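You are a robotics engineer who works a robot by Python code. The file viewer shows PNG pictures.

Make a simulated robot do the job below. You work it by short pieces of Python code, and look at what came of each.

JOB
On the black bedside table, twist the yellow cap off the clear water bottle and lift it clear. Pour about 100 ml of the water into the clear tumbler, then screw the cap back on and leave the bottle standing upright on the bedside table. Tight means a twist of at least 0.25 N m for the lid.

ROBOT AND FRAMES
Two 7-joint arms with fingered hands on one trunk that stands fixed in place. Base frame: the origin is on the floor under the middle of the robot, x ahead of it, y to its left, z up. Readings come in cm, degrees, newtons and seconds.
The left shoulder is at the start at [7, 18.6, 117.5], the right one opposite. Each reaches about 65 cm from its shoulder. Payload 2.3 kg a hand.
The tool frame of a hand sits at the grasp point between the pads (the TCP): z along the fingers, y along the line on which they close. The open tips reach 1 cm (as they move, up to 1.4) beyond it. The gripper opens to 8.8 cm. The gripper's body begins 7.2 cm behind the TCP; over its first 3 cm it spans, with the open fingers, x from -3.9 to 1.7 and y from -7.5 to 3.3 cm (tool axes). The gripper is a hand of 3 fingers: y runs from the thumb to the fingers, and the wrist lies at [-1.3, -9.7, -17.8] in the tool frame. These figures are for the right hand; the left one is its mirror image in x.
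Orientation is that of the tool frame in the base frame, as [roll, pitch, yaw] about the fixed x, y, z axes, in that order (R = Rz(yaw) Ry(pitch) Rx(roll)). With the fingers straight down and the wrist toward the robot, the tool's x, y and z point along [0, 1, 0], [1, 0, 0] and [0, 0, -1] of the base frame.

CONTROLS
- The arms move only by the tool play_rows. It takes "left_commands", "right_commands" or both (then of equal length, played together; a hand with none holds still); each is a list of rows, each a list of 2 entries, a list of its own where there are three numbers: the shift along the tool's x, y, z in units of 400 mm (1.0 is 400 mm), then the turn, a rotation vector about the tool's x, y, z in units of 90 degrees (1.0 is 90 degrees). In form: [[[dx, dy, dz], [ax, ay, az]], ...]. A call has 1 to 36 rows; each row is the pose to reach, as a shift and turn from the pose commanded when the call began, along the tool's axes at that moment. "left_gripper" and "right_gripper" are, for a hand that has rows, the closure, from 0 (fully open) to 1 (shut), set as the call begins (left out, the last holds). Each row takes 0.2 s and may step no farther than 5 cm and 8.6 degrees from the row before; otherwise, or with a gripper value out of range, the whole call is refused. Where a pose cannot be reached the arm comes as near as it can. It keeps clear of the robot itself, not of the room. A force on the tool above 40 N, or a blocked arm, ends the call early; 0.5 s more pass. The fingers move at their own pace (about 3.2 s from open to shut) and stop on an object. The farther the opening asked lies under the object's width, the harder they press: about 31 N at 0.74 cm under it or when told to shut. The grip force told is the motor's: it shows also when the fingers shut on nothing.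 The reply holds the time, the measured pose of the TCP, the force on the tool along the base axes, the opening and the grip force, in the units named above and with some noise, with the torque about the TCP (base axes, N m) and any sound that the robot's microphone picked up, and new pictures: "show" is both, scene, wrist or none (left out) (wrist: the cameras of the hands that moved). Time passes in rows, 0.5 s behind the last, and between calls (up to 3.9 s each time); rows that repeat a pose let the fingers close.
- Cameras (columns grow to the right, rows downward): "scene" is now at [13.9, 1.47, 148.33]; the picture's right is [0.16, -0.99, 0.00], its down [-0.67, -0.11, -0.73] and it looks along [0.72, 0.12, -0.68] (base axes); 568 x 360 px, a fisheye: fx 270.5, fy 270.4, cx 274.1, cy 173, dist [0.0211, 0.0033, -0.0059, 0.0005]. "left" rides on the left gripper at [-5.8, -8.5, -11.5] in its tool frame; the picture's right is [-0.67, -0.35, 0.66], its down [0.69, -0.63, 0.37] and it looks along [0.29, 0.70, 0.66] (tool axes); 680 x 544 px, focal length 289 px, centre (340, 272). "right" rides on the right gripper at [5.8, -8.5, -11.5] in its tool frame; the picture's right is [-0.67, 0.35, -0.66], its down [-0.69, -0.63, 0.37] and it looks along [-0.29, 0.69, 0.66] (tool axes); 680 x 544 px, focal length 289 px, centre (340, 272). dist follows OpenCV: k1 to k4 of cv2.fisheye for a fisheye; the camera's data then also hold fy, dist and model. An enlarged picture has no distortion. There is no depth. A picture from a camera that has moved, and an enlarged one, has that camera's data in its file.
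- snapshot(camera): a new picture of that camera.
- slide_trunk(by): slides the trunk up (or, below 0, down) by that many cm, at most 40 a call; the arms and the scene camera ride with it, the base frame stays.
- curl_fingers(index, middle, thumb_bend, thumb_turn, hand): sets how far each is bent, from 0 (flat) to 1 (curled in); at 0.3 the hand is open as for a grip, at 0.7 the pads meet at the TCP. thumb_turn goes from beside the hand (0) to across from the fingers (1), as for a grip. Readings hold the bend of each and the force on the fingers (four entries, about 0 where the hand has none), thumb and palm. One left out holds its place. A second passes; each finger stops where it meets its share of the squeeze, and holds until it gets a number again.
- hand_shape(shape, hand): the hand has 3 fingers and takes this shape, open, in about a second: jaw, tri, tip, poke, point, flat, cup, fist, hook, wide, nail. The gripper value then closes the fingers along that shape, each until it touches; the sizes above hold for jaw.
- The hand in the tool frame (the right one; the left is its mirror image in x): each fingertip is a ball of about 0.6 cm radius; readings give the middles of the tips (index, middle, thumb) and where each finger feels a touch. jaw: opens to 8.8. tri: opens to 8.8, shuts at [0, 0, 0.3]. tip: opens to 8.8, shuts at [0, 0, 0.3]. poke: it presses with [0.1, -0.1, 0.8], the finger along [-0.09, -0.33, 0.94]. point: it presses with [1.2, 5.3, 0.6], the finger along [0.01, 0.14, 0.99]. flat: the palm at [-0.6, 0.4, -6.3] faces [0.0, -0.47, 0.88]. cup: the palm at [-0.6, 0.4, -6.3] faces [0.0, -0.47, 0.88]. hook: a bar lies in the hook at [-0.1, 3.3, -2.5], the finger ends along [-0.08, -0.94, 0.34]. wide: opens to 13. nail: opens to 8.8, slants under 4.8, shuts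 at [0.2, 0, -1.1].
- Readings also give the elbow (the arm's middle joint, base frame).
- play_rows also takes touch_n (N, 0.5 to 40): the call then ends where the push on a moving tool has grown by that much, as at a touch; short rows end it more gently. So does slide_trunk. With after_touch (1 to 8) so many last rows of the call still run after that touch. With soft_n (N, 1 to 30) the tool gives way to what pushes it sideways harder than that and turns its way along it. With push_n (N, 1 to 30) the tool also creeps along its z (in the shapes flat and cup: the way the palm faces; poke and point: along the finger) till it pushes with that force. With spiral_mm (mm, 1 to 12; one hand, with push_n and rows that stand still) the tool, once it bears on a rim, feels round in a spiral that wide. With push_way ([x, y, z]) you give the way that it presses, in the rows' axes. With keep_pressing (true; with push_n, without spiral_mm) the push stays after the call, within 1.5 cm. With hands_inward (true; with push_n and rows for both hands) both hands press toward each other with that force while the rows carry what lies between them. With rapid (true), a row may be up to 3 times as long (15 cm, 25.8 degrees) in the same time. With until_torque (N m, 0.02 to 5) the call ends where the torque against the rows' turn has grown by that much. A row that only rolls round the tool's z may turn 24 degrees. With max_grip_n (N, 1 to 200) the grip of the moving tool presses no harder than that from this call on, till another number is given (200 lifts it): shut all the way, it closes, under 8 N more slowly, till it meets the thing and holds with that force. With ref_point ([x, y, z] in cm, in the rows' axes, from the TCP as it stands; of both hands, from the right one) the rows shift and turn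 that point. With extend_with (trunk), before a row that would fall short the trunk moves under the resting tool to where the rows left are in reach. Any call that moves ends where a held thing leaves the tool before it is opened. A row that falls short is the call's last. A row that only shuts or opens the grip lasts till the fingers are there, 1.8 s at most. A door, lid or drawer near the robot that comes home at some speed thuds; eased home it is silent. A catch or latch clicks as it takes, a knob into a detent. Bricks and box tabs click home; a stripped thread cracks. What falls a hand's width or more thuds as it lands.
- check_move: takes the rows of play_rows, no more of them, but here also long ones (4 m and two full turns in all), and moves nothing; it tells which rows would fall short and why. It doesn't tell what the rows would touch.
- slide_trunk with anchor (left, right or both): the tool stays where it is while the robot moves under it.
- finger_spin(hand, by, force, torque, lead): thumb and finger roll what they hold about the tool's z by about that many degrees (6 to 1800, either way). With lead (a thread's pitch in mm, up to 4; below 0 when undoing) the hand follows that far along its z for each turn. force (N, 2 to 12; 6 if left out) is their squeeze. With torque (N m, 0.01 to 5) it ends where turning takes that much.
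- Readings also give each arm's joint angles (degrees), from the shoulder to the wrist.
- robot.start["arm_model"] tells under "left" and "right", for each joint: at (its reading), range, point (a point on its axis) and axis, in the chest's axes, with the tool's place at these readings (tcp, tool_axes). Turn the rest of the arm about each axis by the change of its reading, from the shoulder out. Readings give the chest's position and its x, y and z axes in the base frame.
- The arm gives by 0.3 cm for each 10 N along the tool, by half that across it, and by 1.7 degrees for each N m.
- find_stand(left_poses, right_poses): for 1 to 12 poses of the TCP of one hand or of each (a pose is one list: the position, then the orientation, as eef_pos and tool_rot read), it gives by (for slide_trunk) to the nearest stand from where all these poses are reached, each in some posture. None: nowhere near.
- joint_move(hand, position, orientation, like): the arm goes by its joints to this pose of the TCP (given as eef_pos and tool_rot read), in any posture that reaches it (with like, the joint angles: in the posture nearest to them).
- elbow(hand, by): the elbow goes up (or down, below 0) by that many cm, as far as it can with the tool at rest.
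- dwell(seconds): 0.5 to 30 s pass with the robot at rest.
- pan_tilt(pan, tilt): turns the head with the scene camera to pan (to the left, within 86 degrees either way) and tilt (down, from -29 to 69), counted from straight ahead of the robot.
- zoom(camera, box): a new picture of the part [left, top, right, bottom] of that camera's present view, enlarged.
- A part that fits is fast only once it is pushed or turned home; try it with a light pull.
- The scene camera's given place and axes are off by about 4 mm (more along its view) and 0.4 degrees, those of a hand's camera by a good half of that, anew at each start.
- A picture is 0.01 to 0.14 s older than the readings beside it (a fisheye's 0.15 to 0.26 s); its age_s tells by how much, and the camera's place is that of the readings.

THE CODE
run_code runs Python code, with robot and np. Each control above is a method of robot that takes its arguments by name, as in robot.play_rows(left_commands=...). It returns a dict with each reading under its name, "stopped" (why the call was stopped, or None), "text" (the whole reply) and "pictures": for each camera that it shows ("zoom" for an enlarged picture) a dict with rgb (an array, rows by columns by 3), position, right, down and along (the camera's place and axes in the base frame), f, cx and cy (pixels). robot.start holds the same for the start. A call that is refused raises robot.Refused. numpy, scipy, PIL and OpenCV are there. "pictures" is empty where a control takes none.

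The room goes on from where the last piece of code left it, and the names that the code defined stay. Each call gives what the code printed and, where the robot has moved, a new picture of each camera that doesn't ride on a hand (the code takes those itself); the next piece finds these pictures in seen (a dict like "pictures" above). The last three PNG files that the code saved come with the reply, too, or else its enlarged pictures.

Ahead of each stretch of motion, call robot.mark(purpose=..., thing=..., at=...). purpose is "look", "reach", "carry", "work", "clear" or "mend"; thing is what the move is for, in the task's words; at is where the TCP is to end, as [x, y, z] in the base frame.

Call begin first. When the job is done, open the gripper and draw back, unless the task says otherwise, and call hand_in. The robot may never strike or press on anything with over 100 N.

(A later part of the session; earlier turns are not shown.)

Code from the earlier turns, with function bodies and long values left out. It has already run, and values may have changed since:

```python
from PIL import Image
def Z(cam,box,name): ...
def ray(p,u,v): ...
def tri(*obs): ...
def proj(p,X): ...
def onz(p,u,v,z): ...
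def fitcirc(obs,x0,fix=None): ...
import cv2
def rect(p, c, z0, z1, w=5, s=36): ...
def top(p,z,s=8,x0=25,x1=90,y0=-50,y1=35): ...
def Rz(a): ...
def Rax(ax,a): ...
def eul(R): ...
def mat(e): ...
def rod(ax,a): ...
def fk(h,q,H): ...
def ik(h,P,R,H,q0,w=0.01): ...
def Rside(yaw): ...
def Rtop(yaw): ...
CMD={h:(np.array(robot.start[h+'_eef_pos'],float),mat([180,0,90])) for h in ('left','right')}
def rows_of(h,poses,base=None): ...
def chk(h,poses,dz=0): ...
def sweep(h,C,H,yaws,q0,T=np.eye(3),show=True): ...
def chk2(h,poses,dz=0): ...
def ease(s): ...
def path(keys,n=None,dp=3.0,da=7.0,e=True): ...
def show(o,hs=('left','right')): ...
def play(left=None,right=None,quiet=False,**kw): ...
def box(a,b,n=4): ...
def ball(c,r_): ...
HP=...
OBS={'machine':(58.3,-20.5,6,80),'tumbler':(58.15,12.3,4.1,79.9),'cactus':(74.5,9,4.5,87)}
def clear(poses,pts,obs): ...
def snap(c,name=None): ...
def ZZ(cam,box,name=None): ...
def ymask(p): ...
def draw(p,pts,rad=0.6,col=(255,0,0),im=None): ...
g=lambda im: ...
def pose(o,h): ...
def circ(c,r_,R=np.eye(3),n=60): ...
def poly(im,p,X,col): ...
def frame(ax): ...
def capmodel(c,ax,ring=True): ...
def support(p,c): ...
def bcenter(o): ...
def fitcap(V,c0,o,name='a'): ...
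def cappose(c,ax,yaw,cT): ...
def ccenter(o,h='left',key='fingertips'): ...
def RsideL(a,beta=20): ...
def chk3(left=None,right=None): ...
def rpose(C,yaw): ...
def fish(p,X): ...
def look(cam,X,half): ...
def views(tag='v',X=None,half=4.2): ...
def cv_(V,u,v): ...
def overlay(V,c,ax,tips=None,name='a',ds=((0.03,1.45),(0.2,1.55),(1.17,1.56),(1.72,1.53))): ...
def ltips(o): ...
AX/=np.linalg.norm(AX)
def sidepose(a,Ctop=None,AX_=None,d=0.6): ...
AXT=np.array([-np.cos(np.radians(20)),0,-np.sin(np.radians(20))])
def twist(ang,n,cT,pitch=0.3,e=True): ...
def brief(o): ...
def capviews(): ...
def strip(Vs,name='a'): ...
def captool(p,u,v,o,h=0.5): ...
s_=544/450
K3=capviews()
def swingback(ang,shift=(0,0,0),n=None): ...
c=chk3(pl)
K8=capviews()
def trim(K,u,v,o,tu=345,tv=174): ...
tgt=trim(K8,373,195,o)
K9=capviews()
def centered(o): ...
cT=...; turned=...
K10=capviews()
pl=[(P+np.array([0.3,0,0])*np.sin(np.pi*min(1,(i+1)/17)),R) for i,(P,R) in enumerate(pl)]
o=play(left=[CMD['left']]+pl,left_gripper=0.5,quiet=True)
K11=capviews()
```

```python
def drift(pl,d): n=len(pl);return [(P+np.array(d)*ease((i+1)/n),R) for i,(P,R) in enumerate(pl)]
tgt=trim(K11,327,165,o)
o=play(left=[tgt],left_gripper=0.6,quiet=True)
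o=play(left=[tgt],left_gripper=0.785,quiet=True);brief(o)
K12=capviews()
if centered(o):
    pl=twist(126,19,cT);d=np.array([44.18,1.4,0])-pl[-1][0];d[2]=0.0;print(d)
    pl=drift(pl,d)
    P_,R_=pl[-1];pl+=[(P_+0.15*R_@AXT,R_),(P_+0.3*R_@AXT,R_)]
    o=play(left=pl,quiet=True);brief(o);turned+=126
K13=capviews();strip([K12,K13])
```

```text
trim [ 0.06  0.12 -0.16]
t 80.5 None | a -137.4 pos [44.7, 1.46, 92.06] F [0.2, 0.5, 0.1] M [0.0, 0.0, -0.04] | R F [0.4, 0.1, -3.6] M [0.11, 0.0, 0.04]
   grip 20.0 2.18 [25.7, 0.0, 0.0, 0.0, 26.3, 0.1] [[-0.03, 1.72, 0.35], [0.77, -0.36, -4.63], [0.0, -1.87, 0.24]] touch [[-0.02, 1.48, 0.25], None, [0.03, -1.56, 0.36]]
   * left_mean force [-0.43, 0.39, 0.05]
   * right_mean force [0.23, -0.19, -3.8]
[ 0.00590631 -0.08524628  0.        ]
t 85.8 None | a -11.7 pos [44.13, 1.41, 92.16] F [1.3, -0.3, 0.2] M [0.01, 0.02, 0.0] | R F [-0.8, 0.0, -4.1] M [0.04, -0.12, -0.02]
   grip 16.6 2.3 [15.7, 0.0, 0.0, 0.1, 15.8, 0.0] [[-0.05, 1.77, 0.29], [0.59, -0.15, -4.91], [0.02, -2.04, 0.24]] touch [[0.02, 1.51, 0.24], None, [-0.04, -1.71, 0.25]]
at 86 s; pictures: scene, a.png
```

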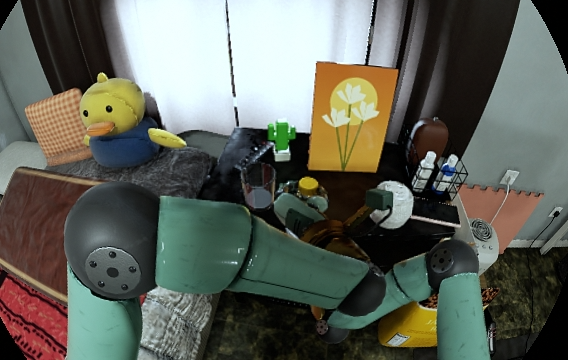

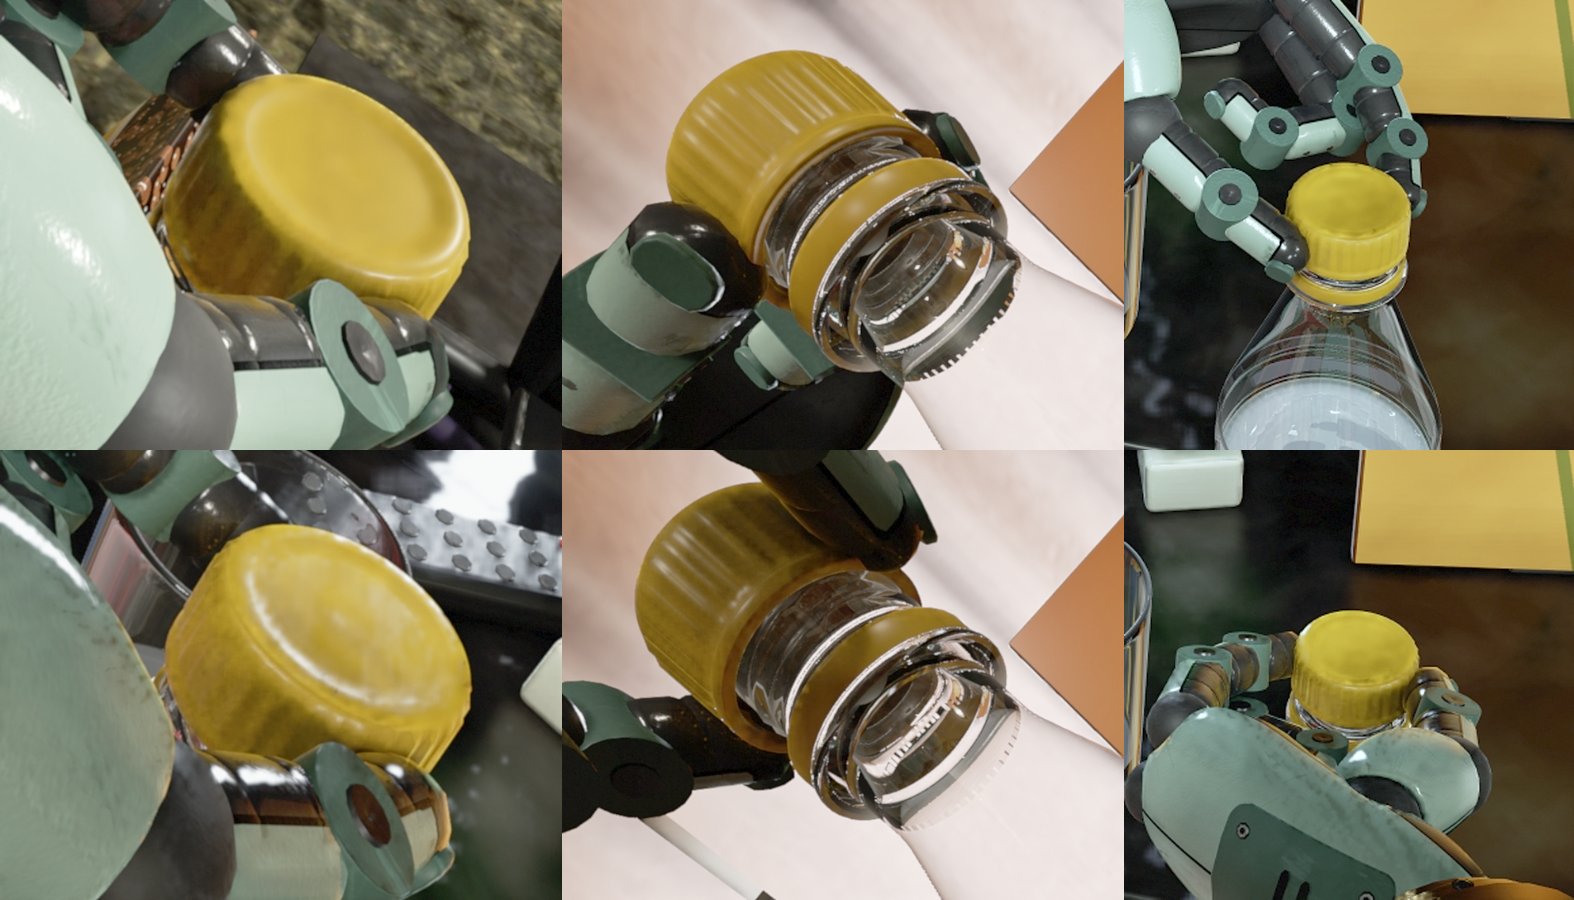

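```python
OFF={'L':pose(o,'left'),'R':pose(o,'right'),'cmdL':CMD['left'],'cmdR':CMD['right']}
P_,R_=CMD['left'];ax=R_@AXT
pl=[(P_+d*ax+np.array([0.12,0,0]),R_) for d in (0.3,0.7,1.1,1.6,2.1)]
robot.mark(purpose='carry',thing='yellow cap',at=pl[-1][0].tolist())
o=play(left=pl,touch_n=5,quiet=True);brief(o);show(o,['right'])
K14=capviews();strip([K13,K14]);r11=snap('right','r9')
```

```text
t 87.3 None | a -11.7 pos [44.27, 1.43, 94.2] F [0.5, 0.4, -0.5] M [0.01, -0.02, -0.01] | R F [0.2, -0.1, -3.7] M [0.08, -0.07, 0.0]
   grip 18.3 2.31 [16.6, 0.1, 0.0, 0.0, 16.8, 0.0] [[-0.05, 1.77, 0.29], [0.59, -0.15, -4.91], [-0.05, -1.93, 0.15]] touch [[-0.03, 1.46, 0.34], None, [-0.03, -1.58, 0.19]]
t 87.3 stopped None
right eef_pos=[45.33, 2.99, 78.95] tool_rot=[-73.7, -87.5, -51.6] wrist_force=[0.2, -0.1, -3.7] moment=[0.08, -0.07, 0.0] opening=4.87 gripper_force=30.9 bend=[0.53, 0.56, 0.41, 1.0] finger forces=[32.5, 8.9, 0.0, 0.1, 39.1, 0.0] fingertips=[[0.39, 2.56, 0.28], [-1.06, 1.99, 0.44], [0.01, -3.29, 0.38]] joint angles=[101.8, 3.1, 37.6, 115.9, -8.9, 93.2, 53.7]
  * left_touch [[-0.03, 1.46, 0.34], None, [-0.03, -1.58, 0.19]]
  * right_touch [[0.67, 3.0, -1.86], [-0.96, 1.83, 0.0], [0.14, -3.12, -2.34]]
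  * left joints allow a turn about the tool's z of [50.0, -170.0]
at 87 s; pictures: scene, a.png, r9.png
```

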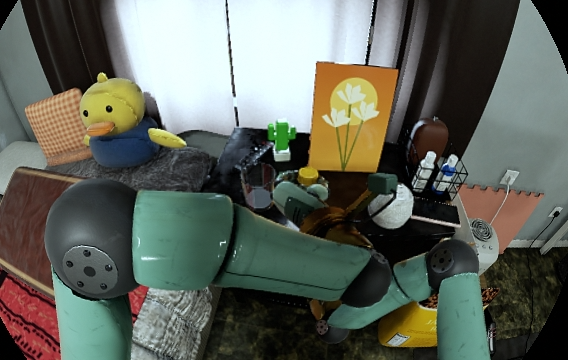

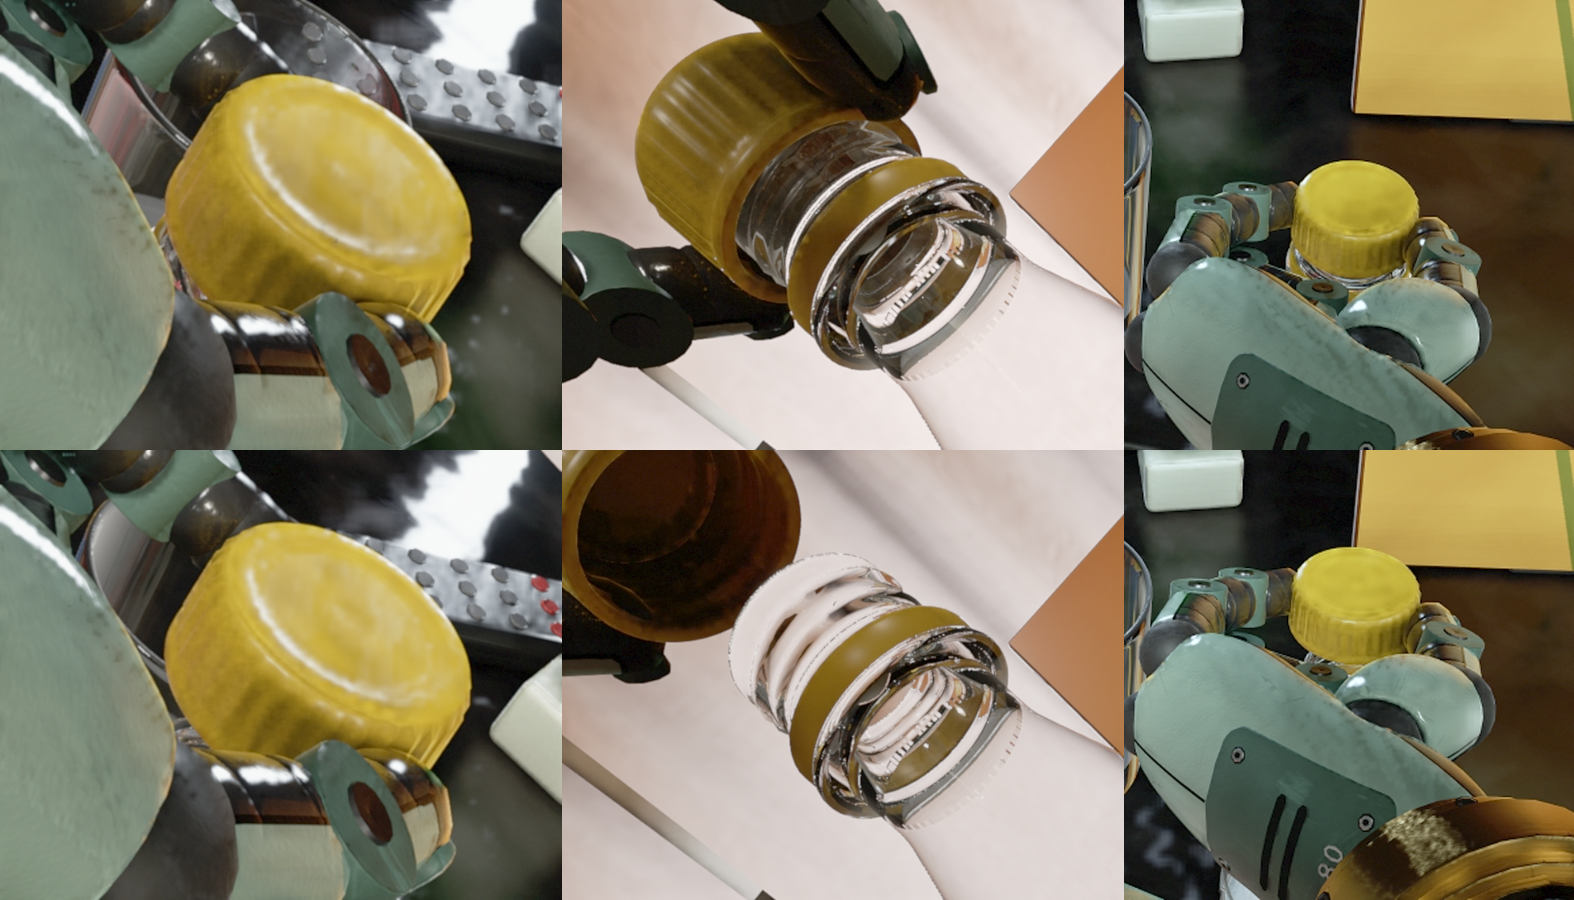

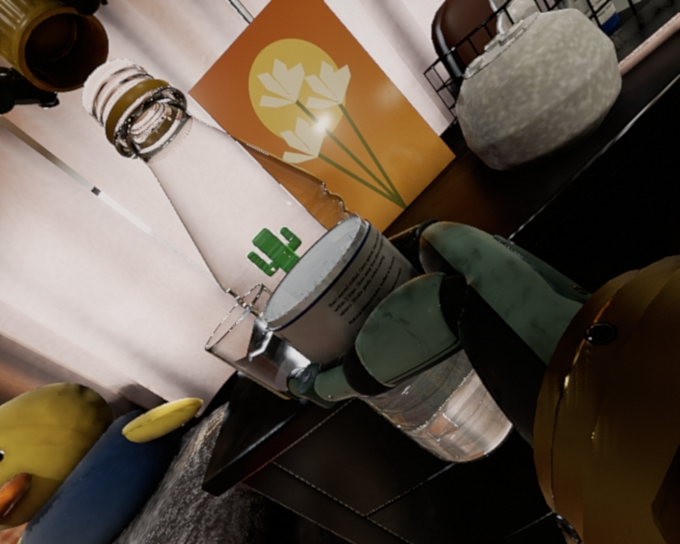

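```python
o=robot.dwell(seconds=5);print(o['right_mean force'],o['left_mean force']);W0=o['right_mean force'][2]
PR,RR=pose(o,'right');axR=RR.T@AX;mouthR=RR.T@(np.array([44.35,1.0,91.85])-PR);print(axR,mouthR)
hs=np.arange(0.35,22.3,0.1);rin=np.interp(hs,[0.3,1.0,14.7,19.9,20.4,22.3],[2.8,3.15,3.15,1.25,1.08,1.08])
def vol(tilt,head=0):
    t=np.radians(tilt);d=(-1.08*np.sin(t)+head+(22.3-hs)*np.cos(t))/np.sin(t);u=np.clip(d/rin,-1,1)
    return (rin**2*(np.pi/2+np.arcsin(u)+u*np.sqrt(1-u*u))).sum()*0.1
print('V0',(np.pi*rin**2)[hs<12.15].sum()*0.1,[(t,round(vol(t))) for t in (60,65,70,74,76,78,79,80,81,82,83,84,85,86)])
TUM=np.array([58.1,12.3]);RIM=79.9
def Rup(yaw): R=Rside(yaw);return frame(R@axR).T@R
def pourpose(tilt,back=1.7,h=2.3,yaw=35):
    T=Rax([1,0,0],-tilt);R=T@Rup(yaw);lip=np.array([TUM[0],TUM[1]-back,RIM+h])
    return lip-T@np.array([0,1.25,0])-R@mouthR,R
prof=[(0,1.3),(1.2,1.55),(1.7,1.68),(2.4,1.4),(4,2.0),(5.5,2.55),(7.6,3.3),(12,3.3),(17,3.3),(22.3,3.3)]
FB=Rup(0).T
BP=np.vstack([circ(mouthR-axR*d,r_,FB,24) for d,r_ in prof])
Rm=Rax([1,0,0],-15)@Rup(46)
keys=[CMD['right'],(np.array([48,3,96])-Rm@mouthR,Rm),pourpose(48,4.0,10.5,37),pourpose(72,1.9,3.0)]
pr=path(keys,dp=1.6,da=4.0)
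print(len(pr),clear(pr,np.vstack([HP,BP]),OBS));print(clear([pourpose(t) for t in (76,80,86)],np.vstack([HP,BP]),OBS))
PARK=(np.array([44,27,97.]),frame(AX)@RsideL(-35))
pl=path([CMD['left'],(CMD['left'][0]+[-0.5,5,3.5],CMD['left'][1]),PARK],dp=2.8)
print(len(pl),chk3(pl))
n0=5;PLs=pl+[PARK]*(len(pr)+n0-len(pl));PRs=[CMD['right']]*n0+pr
print(len(PLs),chk3(PLs+[PARK],PRs+[pourpose(88)]))
```

```text
[0.0, 0.02, -3.91] [-0.08, -0.03, -0.01]
[ 0.99874226 -0.02033095  0.04583179] [12.92919647 -0.1908197  -2.0322319 ]
V0 368.6170068630906 [(60, 530), (65, 520), (70, 500), (74, 474), (76, 454), (78, 428), (79, 411), (80, 391), (81, 369), (82, 345), (83, 321), (84, 296), (85, 271), (86, 246)]
23 {'machine': 2.3, 'tumbler': 1.7, 'cactus': 9.9, 'table': 2.8, 'picture': 6.8}
{'machine': 2.7, 'tumbler': 1.5, 'cactus': 9.4, 'table': 3.0, 'picture': 6.9}
12 every row is in reach
28 every row is in reach
at 92 s; pictures: scene
```

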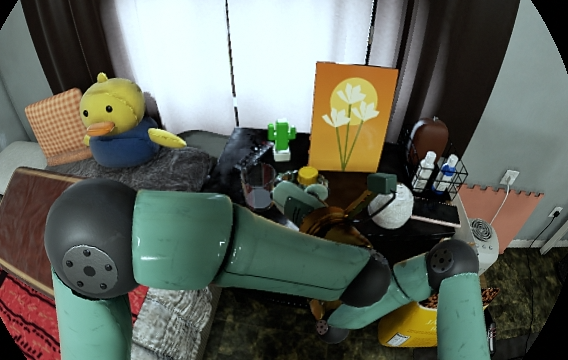

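```python
HOLD=CMD['right']
robot.mark(purpose='carry',thing='clear water bottle',at=PRs[-1][0].tolist())
o=play(left=PLs,right=PRs)
def pviews(tag='v'):
    X=np.array([58.1,11.5,77.5]);V=[look('scene',X,10),look('left',X,9),snap('right')]
    ims=[cv2.resize(g(p['rgb']),(int(p['rgb'].shape[1]*500/p['rgb'].shape[0]),500)) for p in V]
    Image.fromarray(np.hstack(ims)).save(tag+'.png');return V
V=pviews()
```

```text
t 99.2 stopped None
left eef_pos=[44.07, 27.01, 96.92] tool_rot=[-175.3, 68.8, 149.5] wrist_force=[0.2, 0.5, 0.7] moment=[0.02, -0.02, -0.02] opening=2.21 gripper_force=17.9 bend=[0.59, 1.0, 0.58, 1.0] finger forces=[19.3, 0.0, 0.1, 0.1, 19.4, 0.0] fingertips=[[0.15, 1.85, 0.34], [0.59, -0.15, -4.91], [-0.03, -1.85, 0.2]] joint angles=[154.2, 87.6, 57.5, 131.2, 57.7, 63.6, -47.9]
right eef_pos=[60.05, -1.52, 78.55] tool_rot=[124.6, -20.0, 91.4] wrist_force=[-0.3, 0.1, -4.0] moment=[0.07, -0.06, 0.01] opening=4.88 gripper_force=31.2 bend=[0.53, 0.57, 0.4, 1.0] finger forces=[31.0, 9.5, 0.0, 0.0, 41.0, 0.0] fingertips=[[0.39, 2.56, 0.28], [-1.06, 1.99, 0.44], [0.01, -3.29, 0.38]] joint angles=[107.9, -13.1, 20.3, 76.8, 18.1, 67.2, -3.8]
  * left_touch [[0.11, 1.49, 0.34], None, [0.07, -1.64, 0.32]]
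  * right_touch [[0.54, 3.02, -1.81], [-0.98, 1.93, 0.04], [0.12, -3.22, -2.27]]
  * left joints allow a turn about the tool's z of [240.0, -220.0]
  * right joints allow a turn about the tool's z of [100.0, -150.0]
at 99 s; pictures: scene, v.png
```

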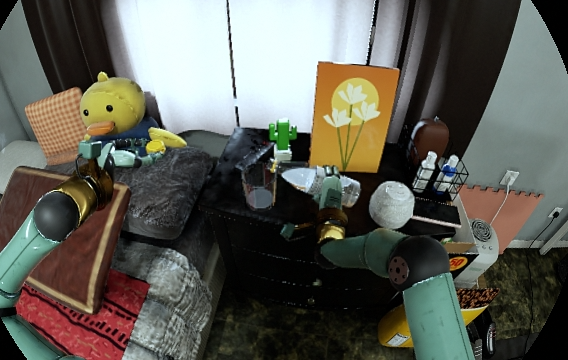

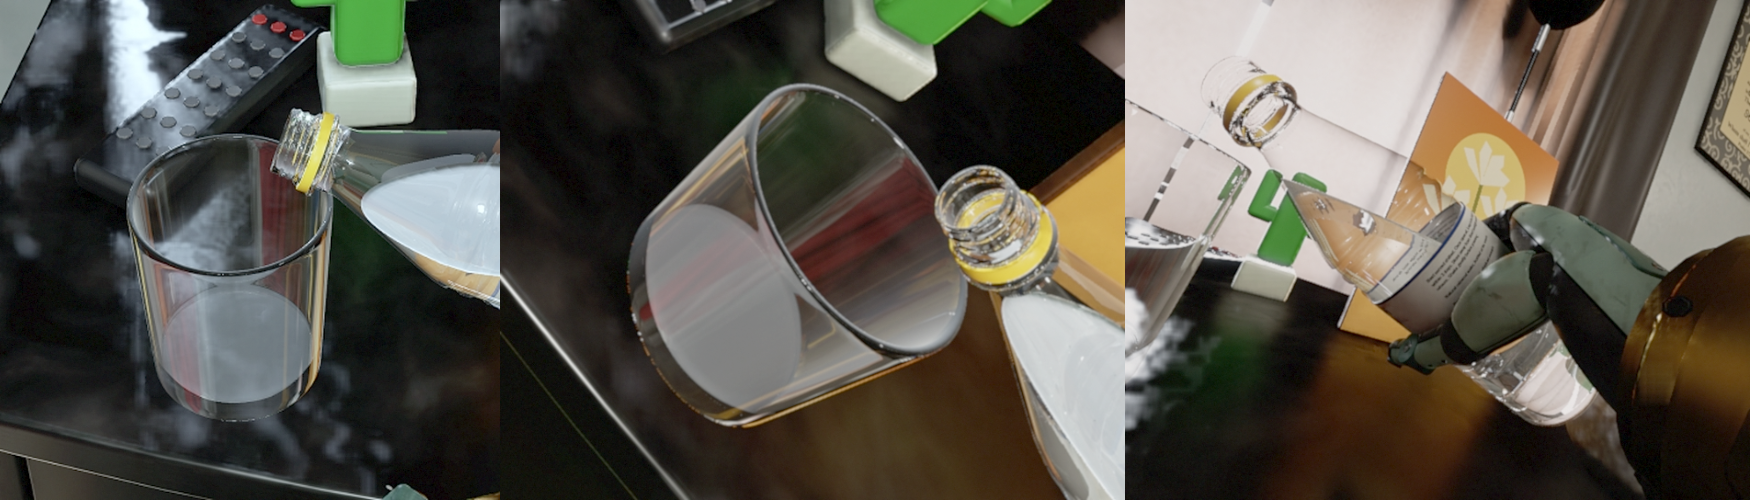

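```python
print('mouth',tri(cv_(V,285,141),cv_(V,972,199)));PR,RR=pose(o,'right');print(PR+RR@mouthR)
rimo=[(V[0],[cv_(V,*q)[1:] for q in [(230,133),(127,208),(230,277),(333,205),(160,258),(300,256),(160,155)]]),(V[1],[cv_(V,*q)[1:] for q in [(803,83),(748,160),(800,284),(910,359),(967,300),(890,136)]])]
print(fitcirc(rimo,[58,12,80,4]))
flo=[(V[0],[cv_(V,*q)[1:] for q in [(237,285),(157,345),(240,403),(315,342)]]),(V[1],[cv_(V,*q)[1:] for q in [(700,204),(646,270),(750,403),(802,335),(690,372),(770,245)]])]
print(fitcirc(flo,[58,12,72,3.4]))
VP0=V
```

```text
mouth (array([58.47, 10.1 , 83.56]), [0.29, 0.29])
[57.98086446 10.24146138 83.90884357]
(array([57.79, 12.05, 80.63,  4.09]), np.float64(0.41))
(array([57.99, 12.04, 72.42,  3.34]), np.float64(0.59))
at 99 s; pictures: none, as the robot has not moved
```

```python
TUM=np.array([57.9,12.3])
def tiltto(t1,n,h=2.7,back=1.6,hold=0):
    pr=path([CMD['right'],pourpose(t1,back,h)],n=n)+[pourpose(t1,back,h)]*hold
    o=play(right=pr,quiet=True);P,R=pose(o,'right')
    print('t',o['clock'],o['stopped'],'tilt',round(np.degrees(np.arccos((R@axR)[2])),2),'mouth',(P+R@mouthR).round(2),o.get('right_mean force'),o['right_wrist_force'],[ (k,o[k]) for k in o if 'sound' in k or 'heard' in k]);return o
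robot.mark(purpose='work',thing='water into the clear tumbler',at=pourpose(85,1.6,2.7)[0].tolist())
o=tiltto(81.5,12)
V=pviews()
```

```text
t 102.1 None tilt 82.06 mouth [57.84 10.69 83.72] None [-0.2, 0.3, -3.6] []
at 102 s; pictures: scene, v.png
```

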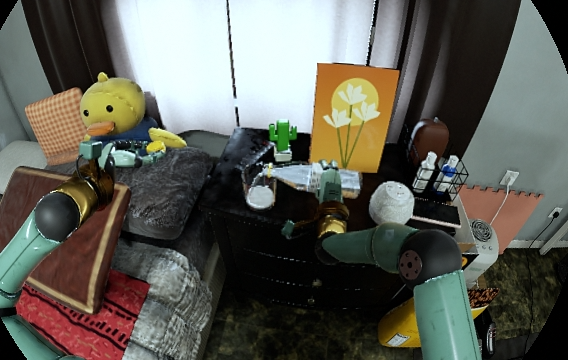

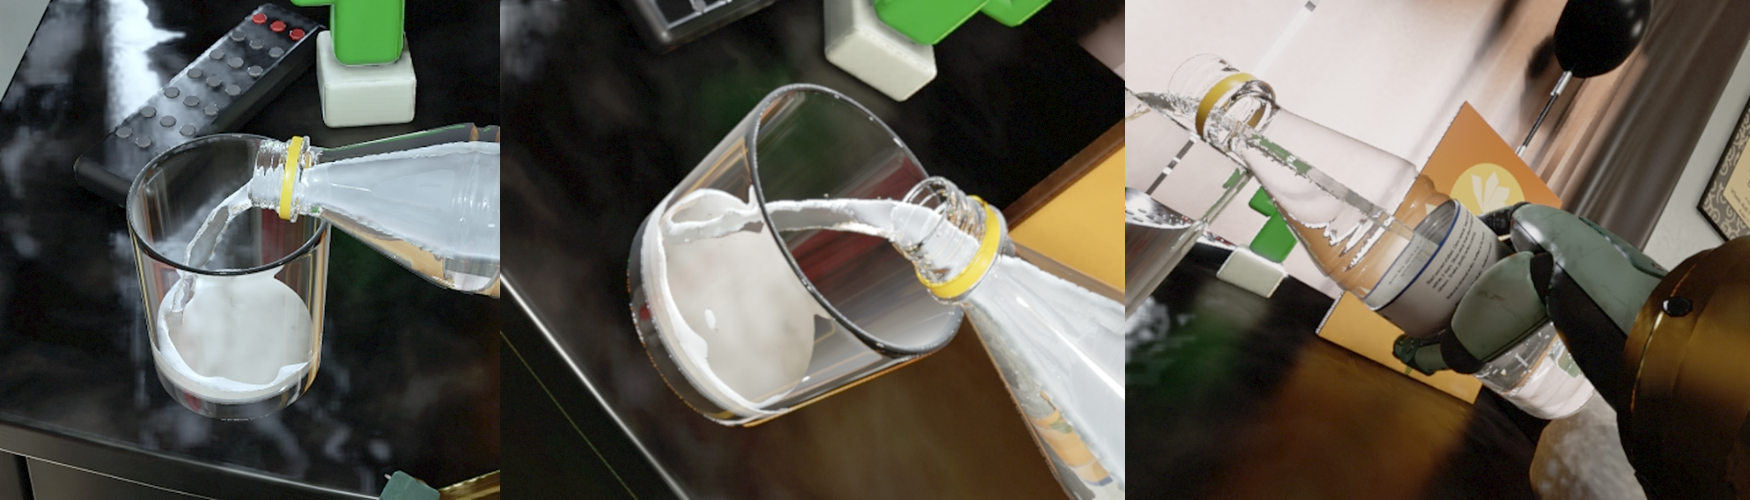

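```python
o=robot.dwell(seconds=1.0);print(o['clock'],o['right_mean force'],o['right_moment'])
V=pviews()
def level(V,name='a'):
    ims=[]
    for p,c0,dz_ in ((V[0],CS,0),(V[1],CL,0)):
        im=g(p['rgb']).copy()
        for h_,col in ((0,(255,0,0)),(1,(255,255,0)),(2,(0,255,0)),(3,(0,128,255))):
            f_=h_/8.2;c=np.array(c0[0][:2])*(1-f_)+np.array(c0[1][:2])*f_
            X=circ([*c,71.7+h_],3.38+0.5*f_,n=40)
            for u,v in proj(p,X): cv2.circle(im,(int(round(u)),int(round(v))),1,col,-1)
        uv=proj(p,np.array([58.1,12.3,73.5]))[0].astype(int);x0=max(0,uv[0]-140);y0=max(0,uv[1]-140);im=im[y0:y0+280,x0:x0+280]
        ims.append(cv2.resize(im,(840,840),interpolation=cv2.INTER_CUBIC))
    Image.fromarray(np.hstack(ims)).save(name+'.png')
CS=(fitcirc(flo[:1],[58,12,72,3.4],{2:71.7})[0],fitcirc(rimo[:1],[58,12,80,4],{2:79.9})[0])
CL=(fitcirc(flo[1:],[58,12,72,3.4],{2:71.7})[0],fitcirc(rimo[1:],[58,12,80,4],{2:79.9})[0]);print(CS,CL)
level(V)
```

```text
107.0 [-0.13, -0.22, -3.05] [0.03, -0.11, -0.01]
(array([57.99, 12.33, 71.7 ,  3.41]), array([58.19, 12.31, 79.9 ,  4.12])) (array([58.9 , 11.68, 71.7 ,  3.38]), array([58.87, 11.64, 79.9 ,  4.18]))
at 107 s; pictures: scene, v.png, a.png
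```

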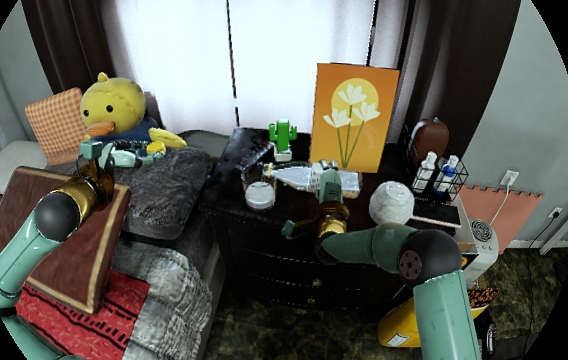

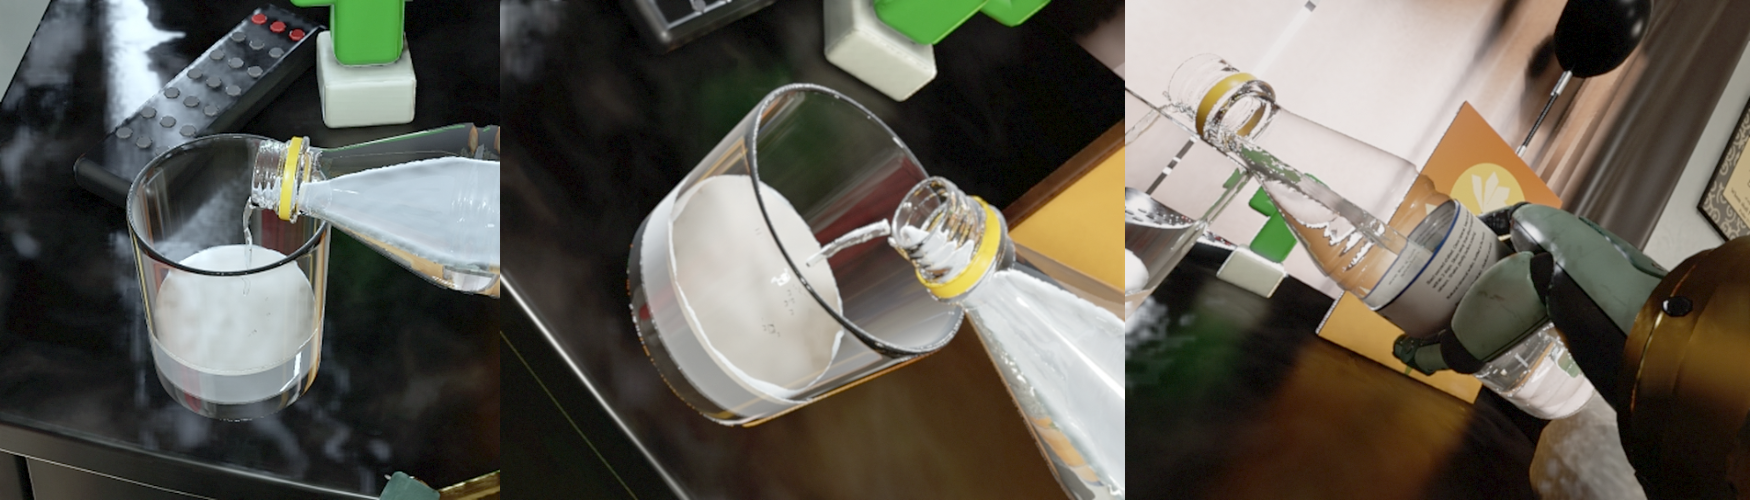

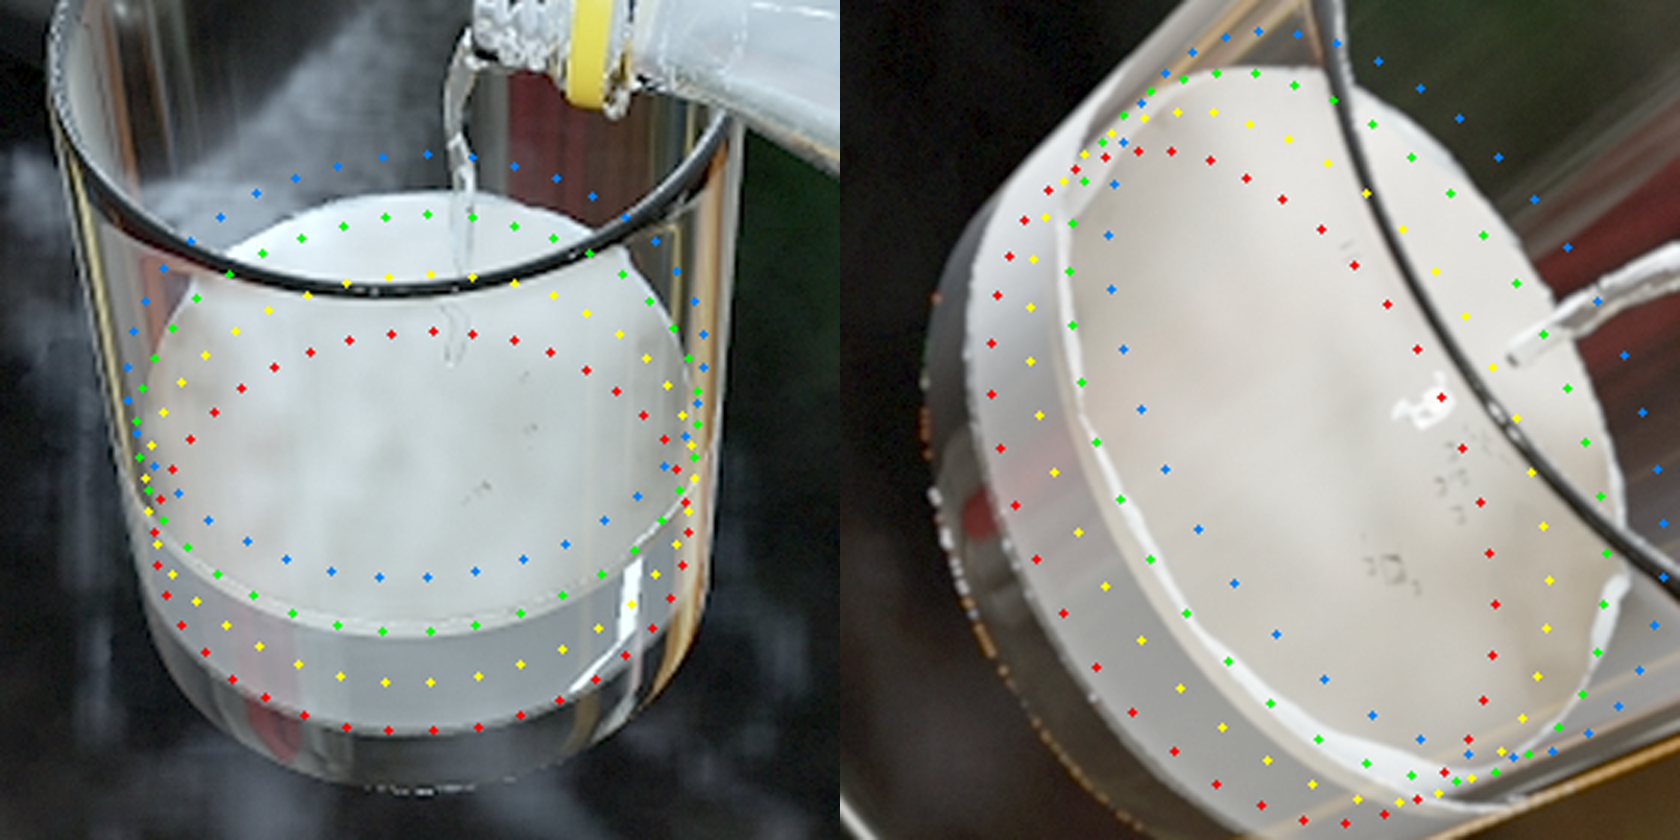

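```python
o=robot.dwell(seconds=2.5);print(o['clock'],o['right_mean force'],o['right_moment'])
V=pviews();level(V)
```

```text
113.6 [0.04, -0.1, -2.72] [0.02, -0.05, 0.01]
at 114 s; pictures: scene, v.png, a.png
```

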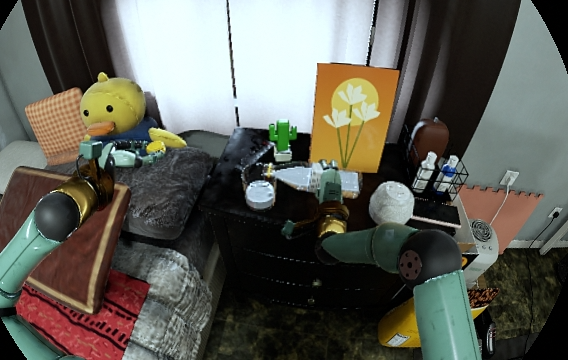

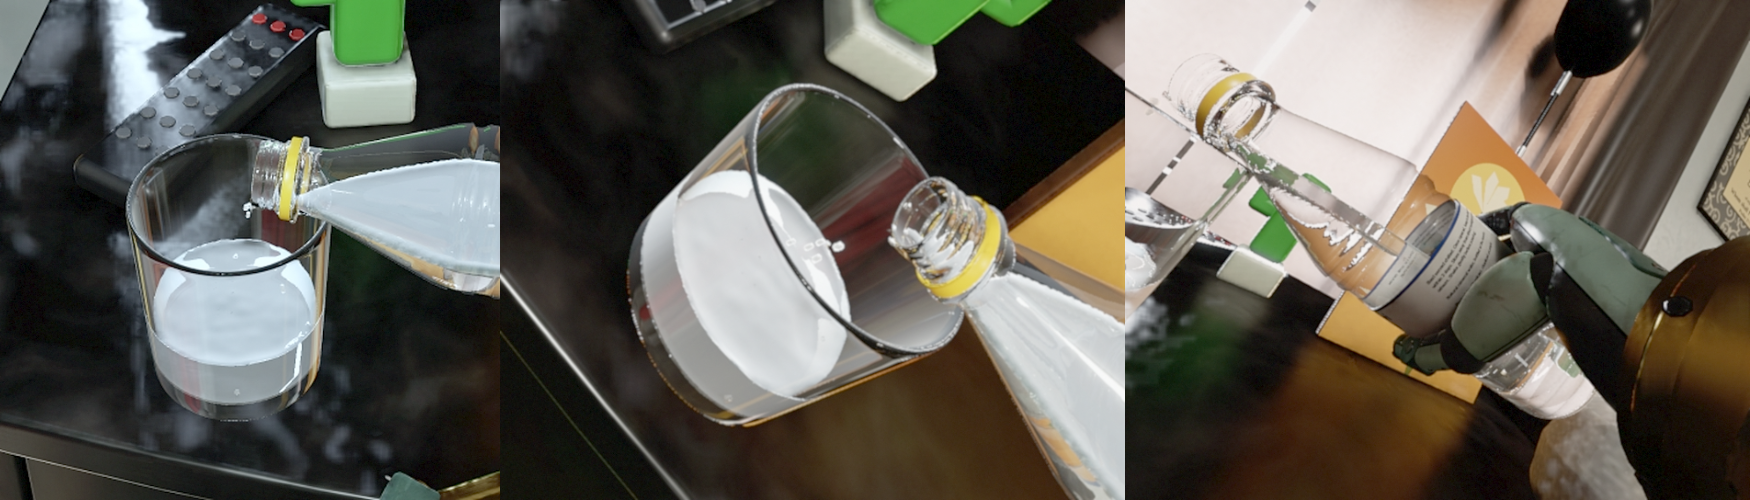

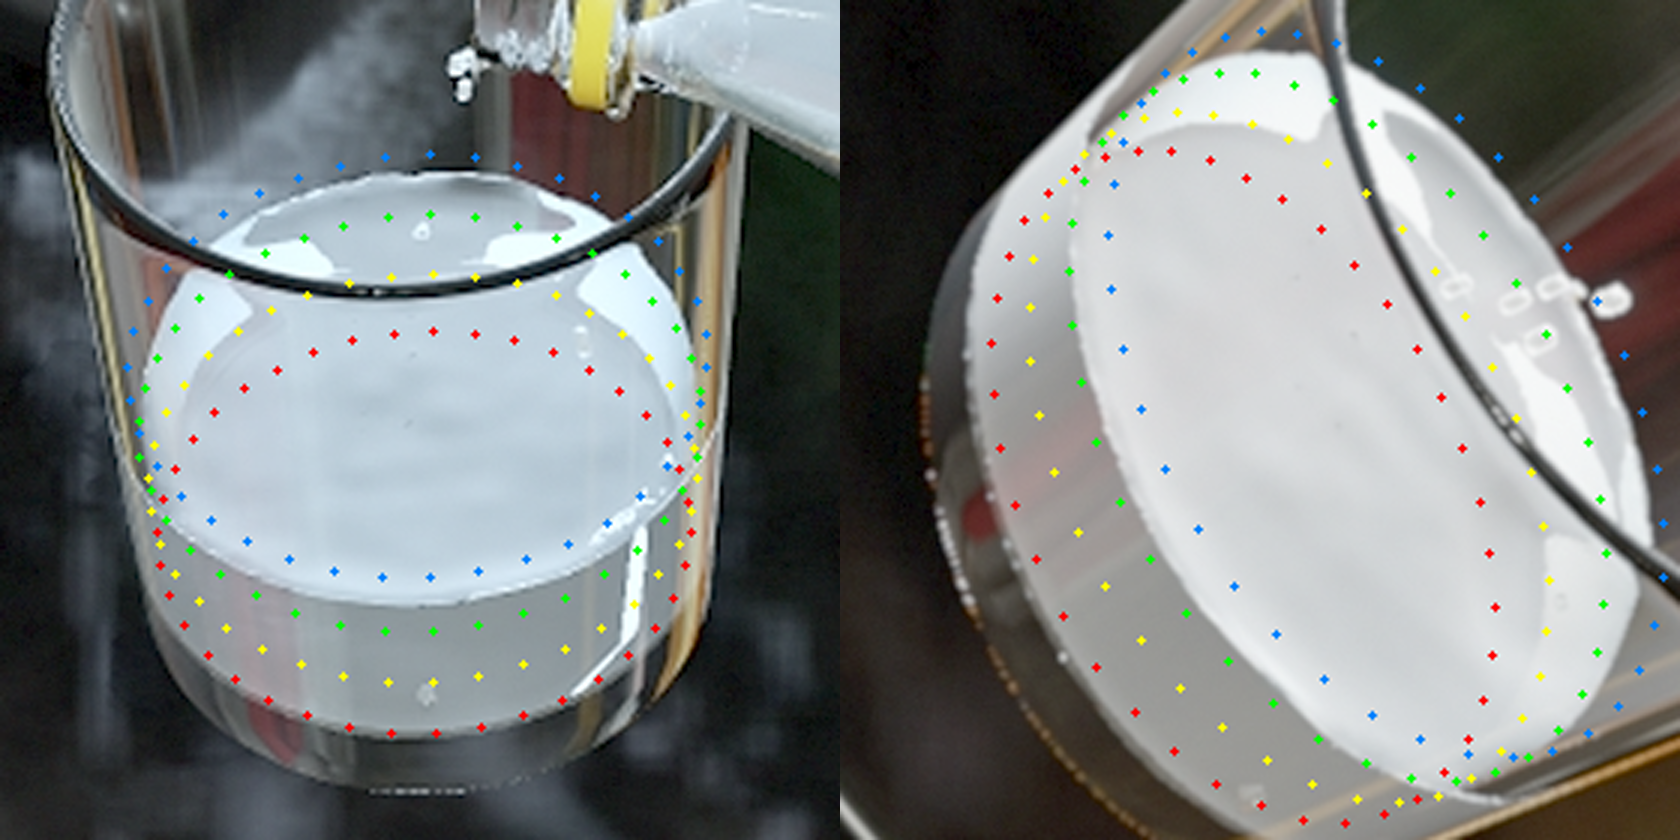

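```python
keys=[CMD['right'],pourpose(72,1.7,3.0),pourpose(48,4.0,10.5,37),(np.array([48,3,96])-Rm@mouthR,Rm),HOLD]
pr=path(keys,dp=1.7,da=4.3)
Lc,LR=OFF['cmdL'];ax=LR@AXT;above=(Lc+2.1*ax+[0.12,0,0],LR)
pl=path([CMD['left'],(above[0]+[-0.5,5,3.5],LR),above],dp=2.8)
n=len(pr)+5;PRs=pr+[HOLD]*5;PLs=[CMD['left']]*(n-len(pl))+pl
c=chk3(PLs,PRs);print(n,c,clear(pr,np.vstack([HP,BP]),OBS))
if c.startswith('every'):
    robot.mark(purpose='carry',thing='clear water bottle and yellow cap',at=HOLD[0].tolist())
    o=play(left=PLs,right=PRs)
    o=robot.dwell(seconds=4);print(o['right_mean force'],W0)
K15=capviews();strip([K14,K15]);r12=snap('right')
Image.fromarray(np.hstack([rect(p,[44.2,1.0],70,98,s=32) for p in (r11,r12)])).save('b.png')
```

```text
29 every row is in reach {'machine': 2.5, 'tumbler': 1.5, 'cactus': 9.7, 'table': 2.8, 'picture': 7.0}
t 124.7 stopped None
left eef_pos=[44.48, 1.42, 94.21] tool_rot=[-176.5, 67.8, 171.9] wrist_force=[0.2, -0.3, 0.4] moment=[-0.01, 0.01, 0.03] opening=2.26 gripper_force=14.6 bend=[0.58, 1.0, 0.58, 1.0] finger forces=[15.3, 0.0, 0.1, 0.0, 15.3, 0.1] fingertips=[[0.17, 1.8, 0.36], [0.59, -0.15, -4.91], [-0.06, -1.83, 0.17]] joint angles=[143.1, -5.9, 65.3, 104.4, 78.9, 96.4, 23.0]
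right eef_pos=[45.39, 3.14, 78.91] tool_rot=[-70.0, -87.6, -55.0] wrist_force=[-0.3, -1.3, -2.5] moment=[0.04, -0.02, 0.0] opening=3.47 gripper_force=31.3 bend=[0.58, 0.6, 0.5, 1.0] finger forces=[38.7, 26.2, 0.0, 0.0, 61.8, 0.0] fingertips=[[1.07, 2.04, 0.31], [-1.05, 1.61, 0.38], [-0.04, -2.96, 0.12]] joint angles=[97.7, 7.5, 42.2, 115.6, -13.1, 92.0, 47.5]
  * left_touch [[0.06, 1.49, 0.29], None, [0.04, -1.64, 0.23]]
  * right_touch [[1.16, 2.68, -1.63], [-1.24, 2.75, -1.42], [-0.07, -3.31, -2.44]]
  * left joints allow a turn about the tool's z of [90.0, -190.0]
  * right joints allow a turn about the tool's z of [260.0, -180.0]
[0.0, 0.08, -2.97] -3.91
at 129 s; pictures: scene, a.png, b.png
```

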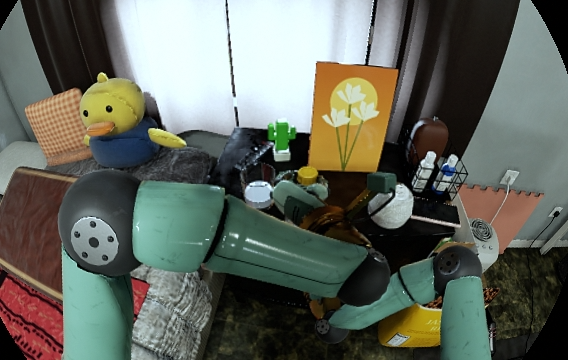

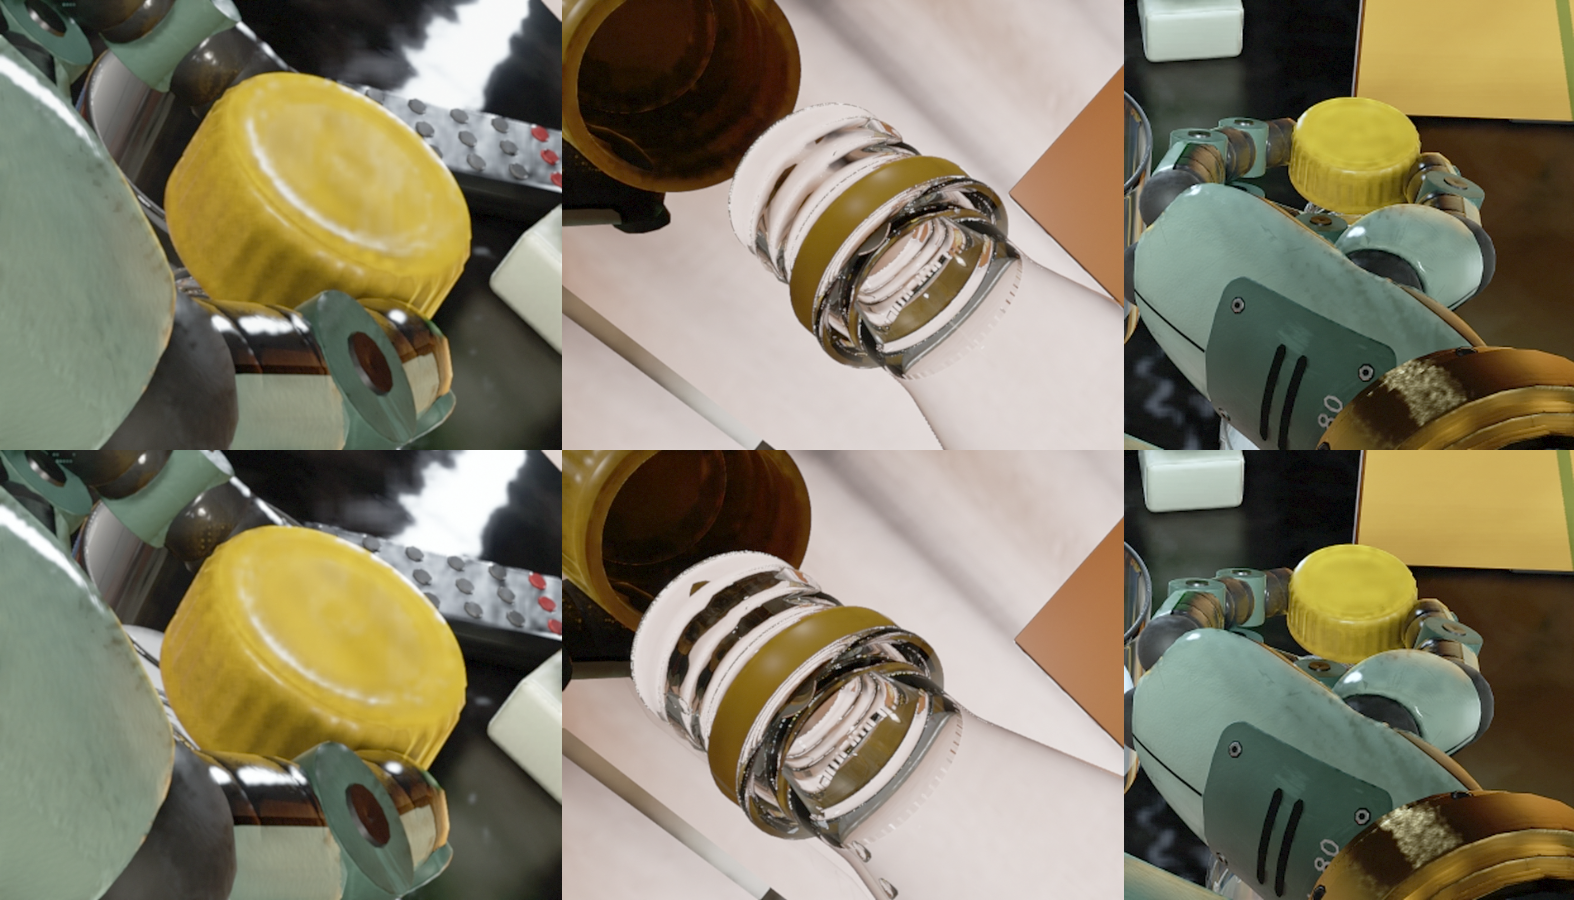

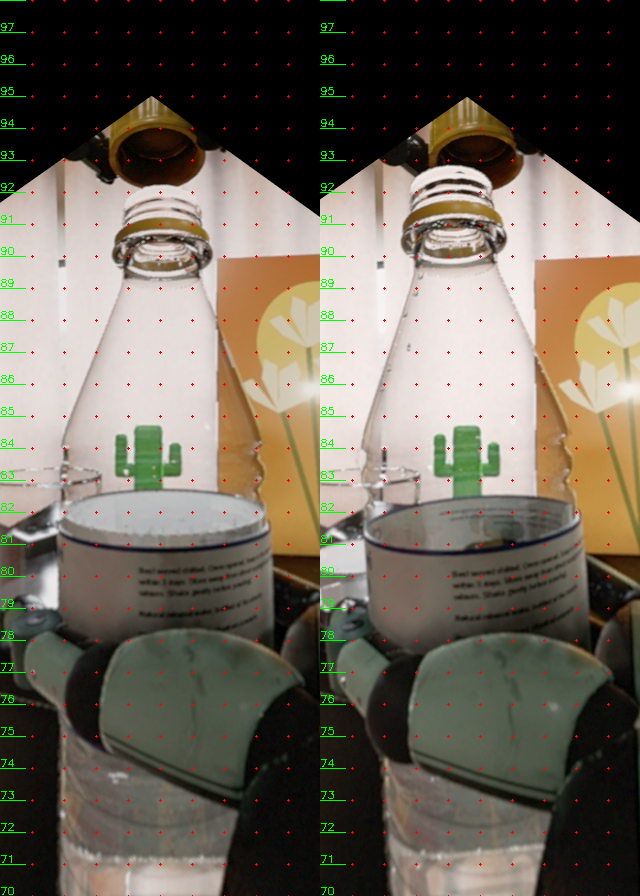

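```python
show(o)
Image.fromarray(np.hstack([K14[1]['rgb'],K15[1]['rgb']])).save('a.png');print(K15[1]['rgb'].shape)
l12=snap('left');Image.fromarray(np.hstack([r11['rgb'],r12['rgb']])).save('b.png')
Image.fromarray(g(l12['rgb'])).save('c.png')
```

```text
t 128.7 stopped None
left eef_pos=[44.47, 1.4, 94.22] tool_rot=[-176.5, 67.8, 171.9] wrist_force=[-0.4, 0.0, -0.2] moment=[0.0, -0.01, 0.01] opening=2.28 gripper_force=15.7 bend=[0.58, 1.0, 0.58, 1.0] finger forces=[15.2, 0.1, 0.1, 0.0, 15.2, 0.0] fingertips=[[0.17, 1.8, 0.36], [0.59, -0.15, -4.91], [-0.06, -1.83, 0.17]] joint angles=[143.1, -5.9, 65.3, 104.4, 78.9, 96.4, 23.0]
right eef_pos=[45.38, 3.11, 78.92] tool_rot=[-71.5, -87.6, -53.4] wrist_force=[0.2, 0.1, -2.3] moment=[0.06, -0.05, -0.01] opening=3.47 gripper_force=30.9 bend=[0.58, 0.6, 0.5, 1.0] finger forces=[38.8, 26.2, 0.0, 0.1, 61.9, 0.1] fingertips=[[1.07, 2.04, 0.31], [-1.05, 1.61, 0.38], [-0.04, -2.96, 0.12]] joint angles=[97.8, 7.5, 42.2, 115.6, -13.1, 91.9, 47.5]
  * left_mean force [0.13, 0.13, -0.17]
  * left_touch [[0.08, 1.45, 0.29], None, [0.04, -1.54, 0.2]]
  * right_mean force [0.0, 0.08, -2.97]
  * right_touch [[1.21, 2.75, -1.57], [-1.23, 2.74, -1.41], [0.08, -3.26, -2.46]]
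(544, 680, 3)
at 129 s; pictures: a.png, b.png, c.png
```

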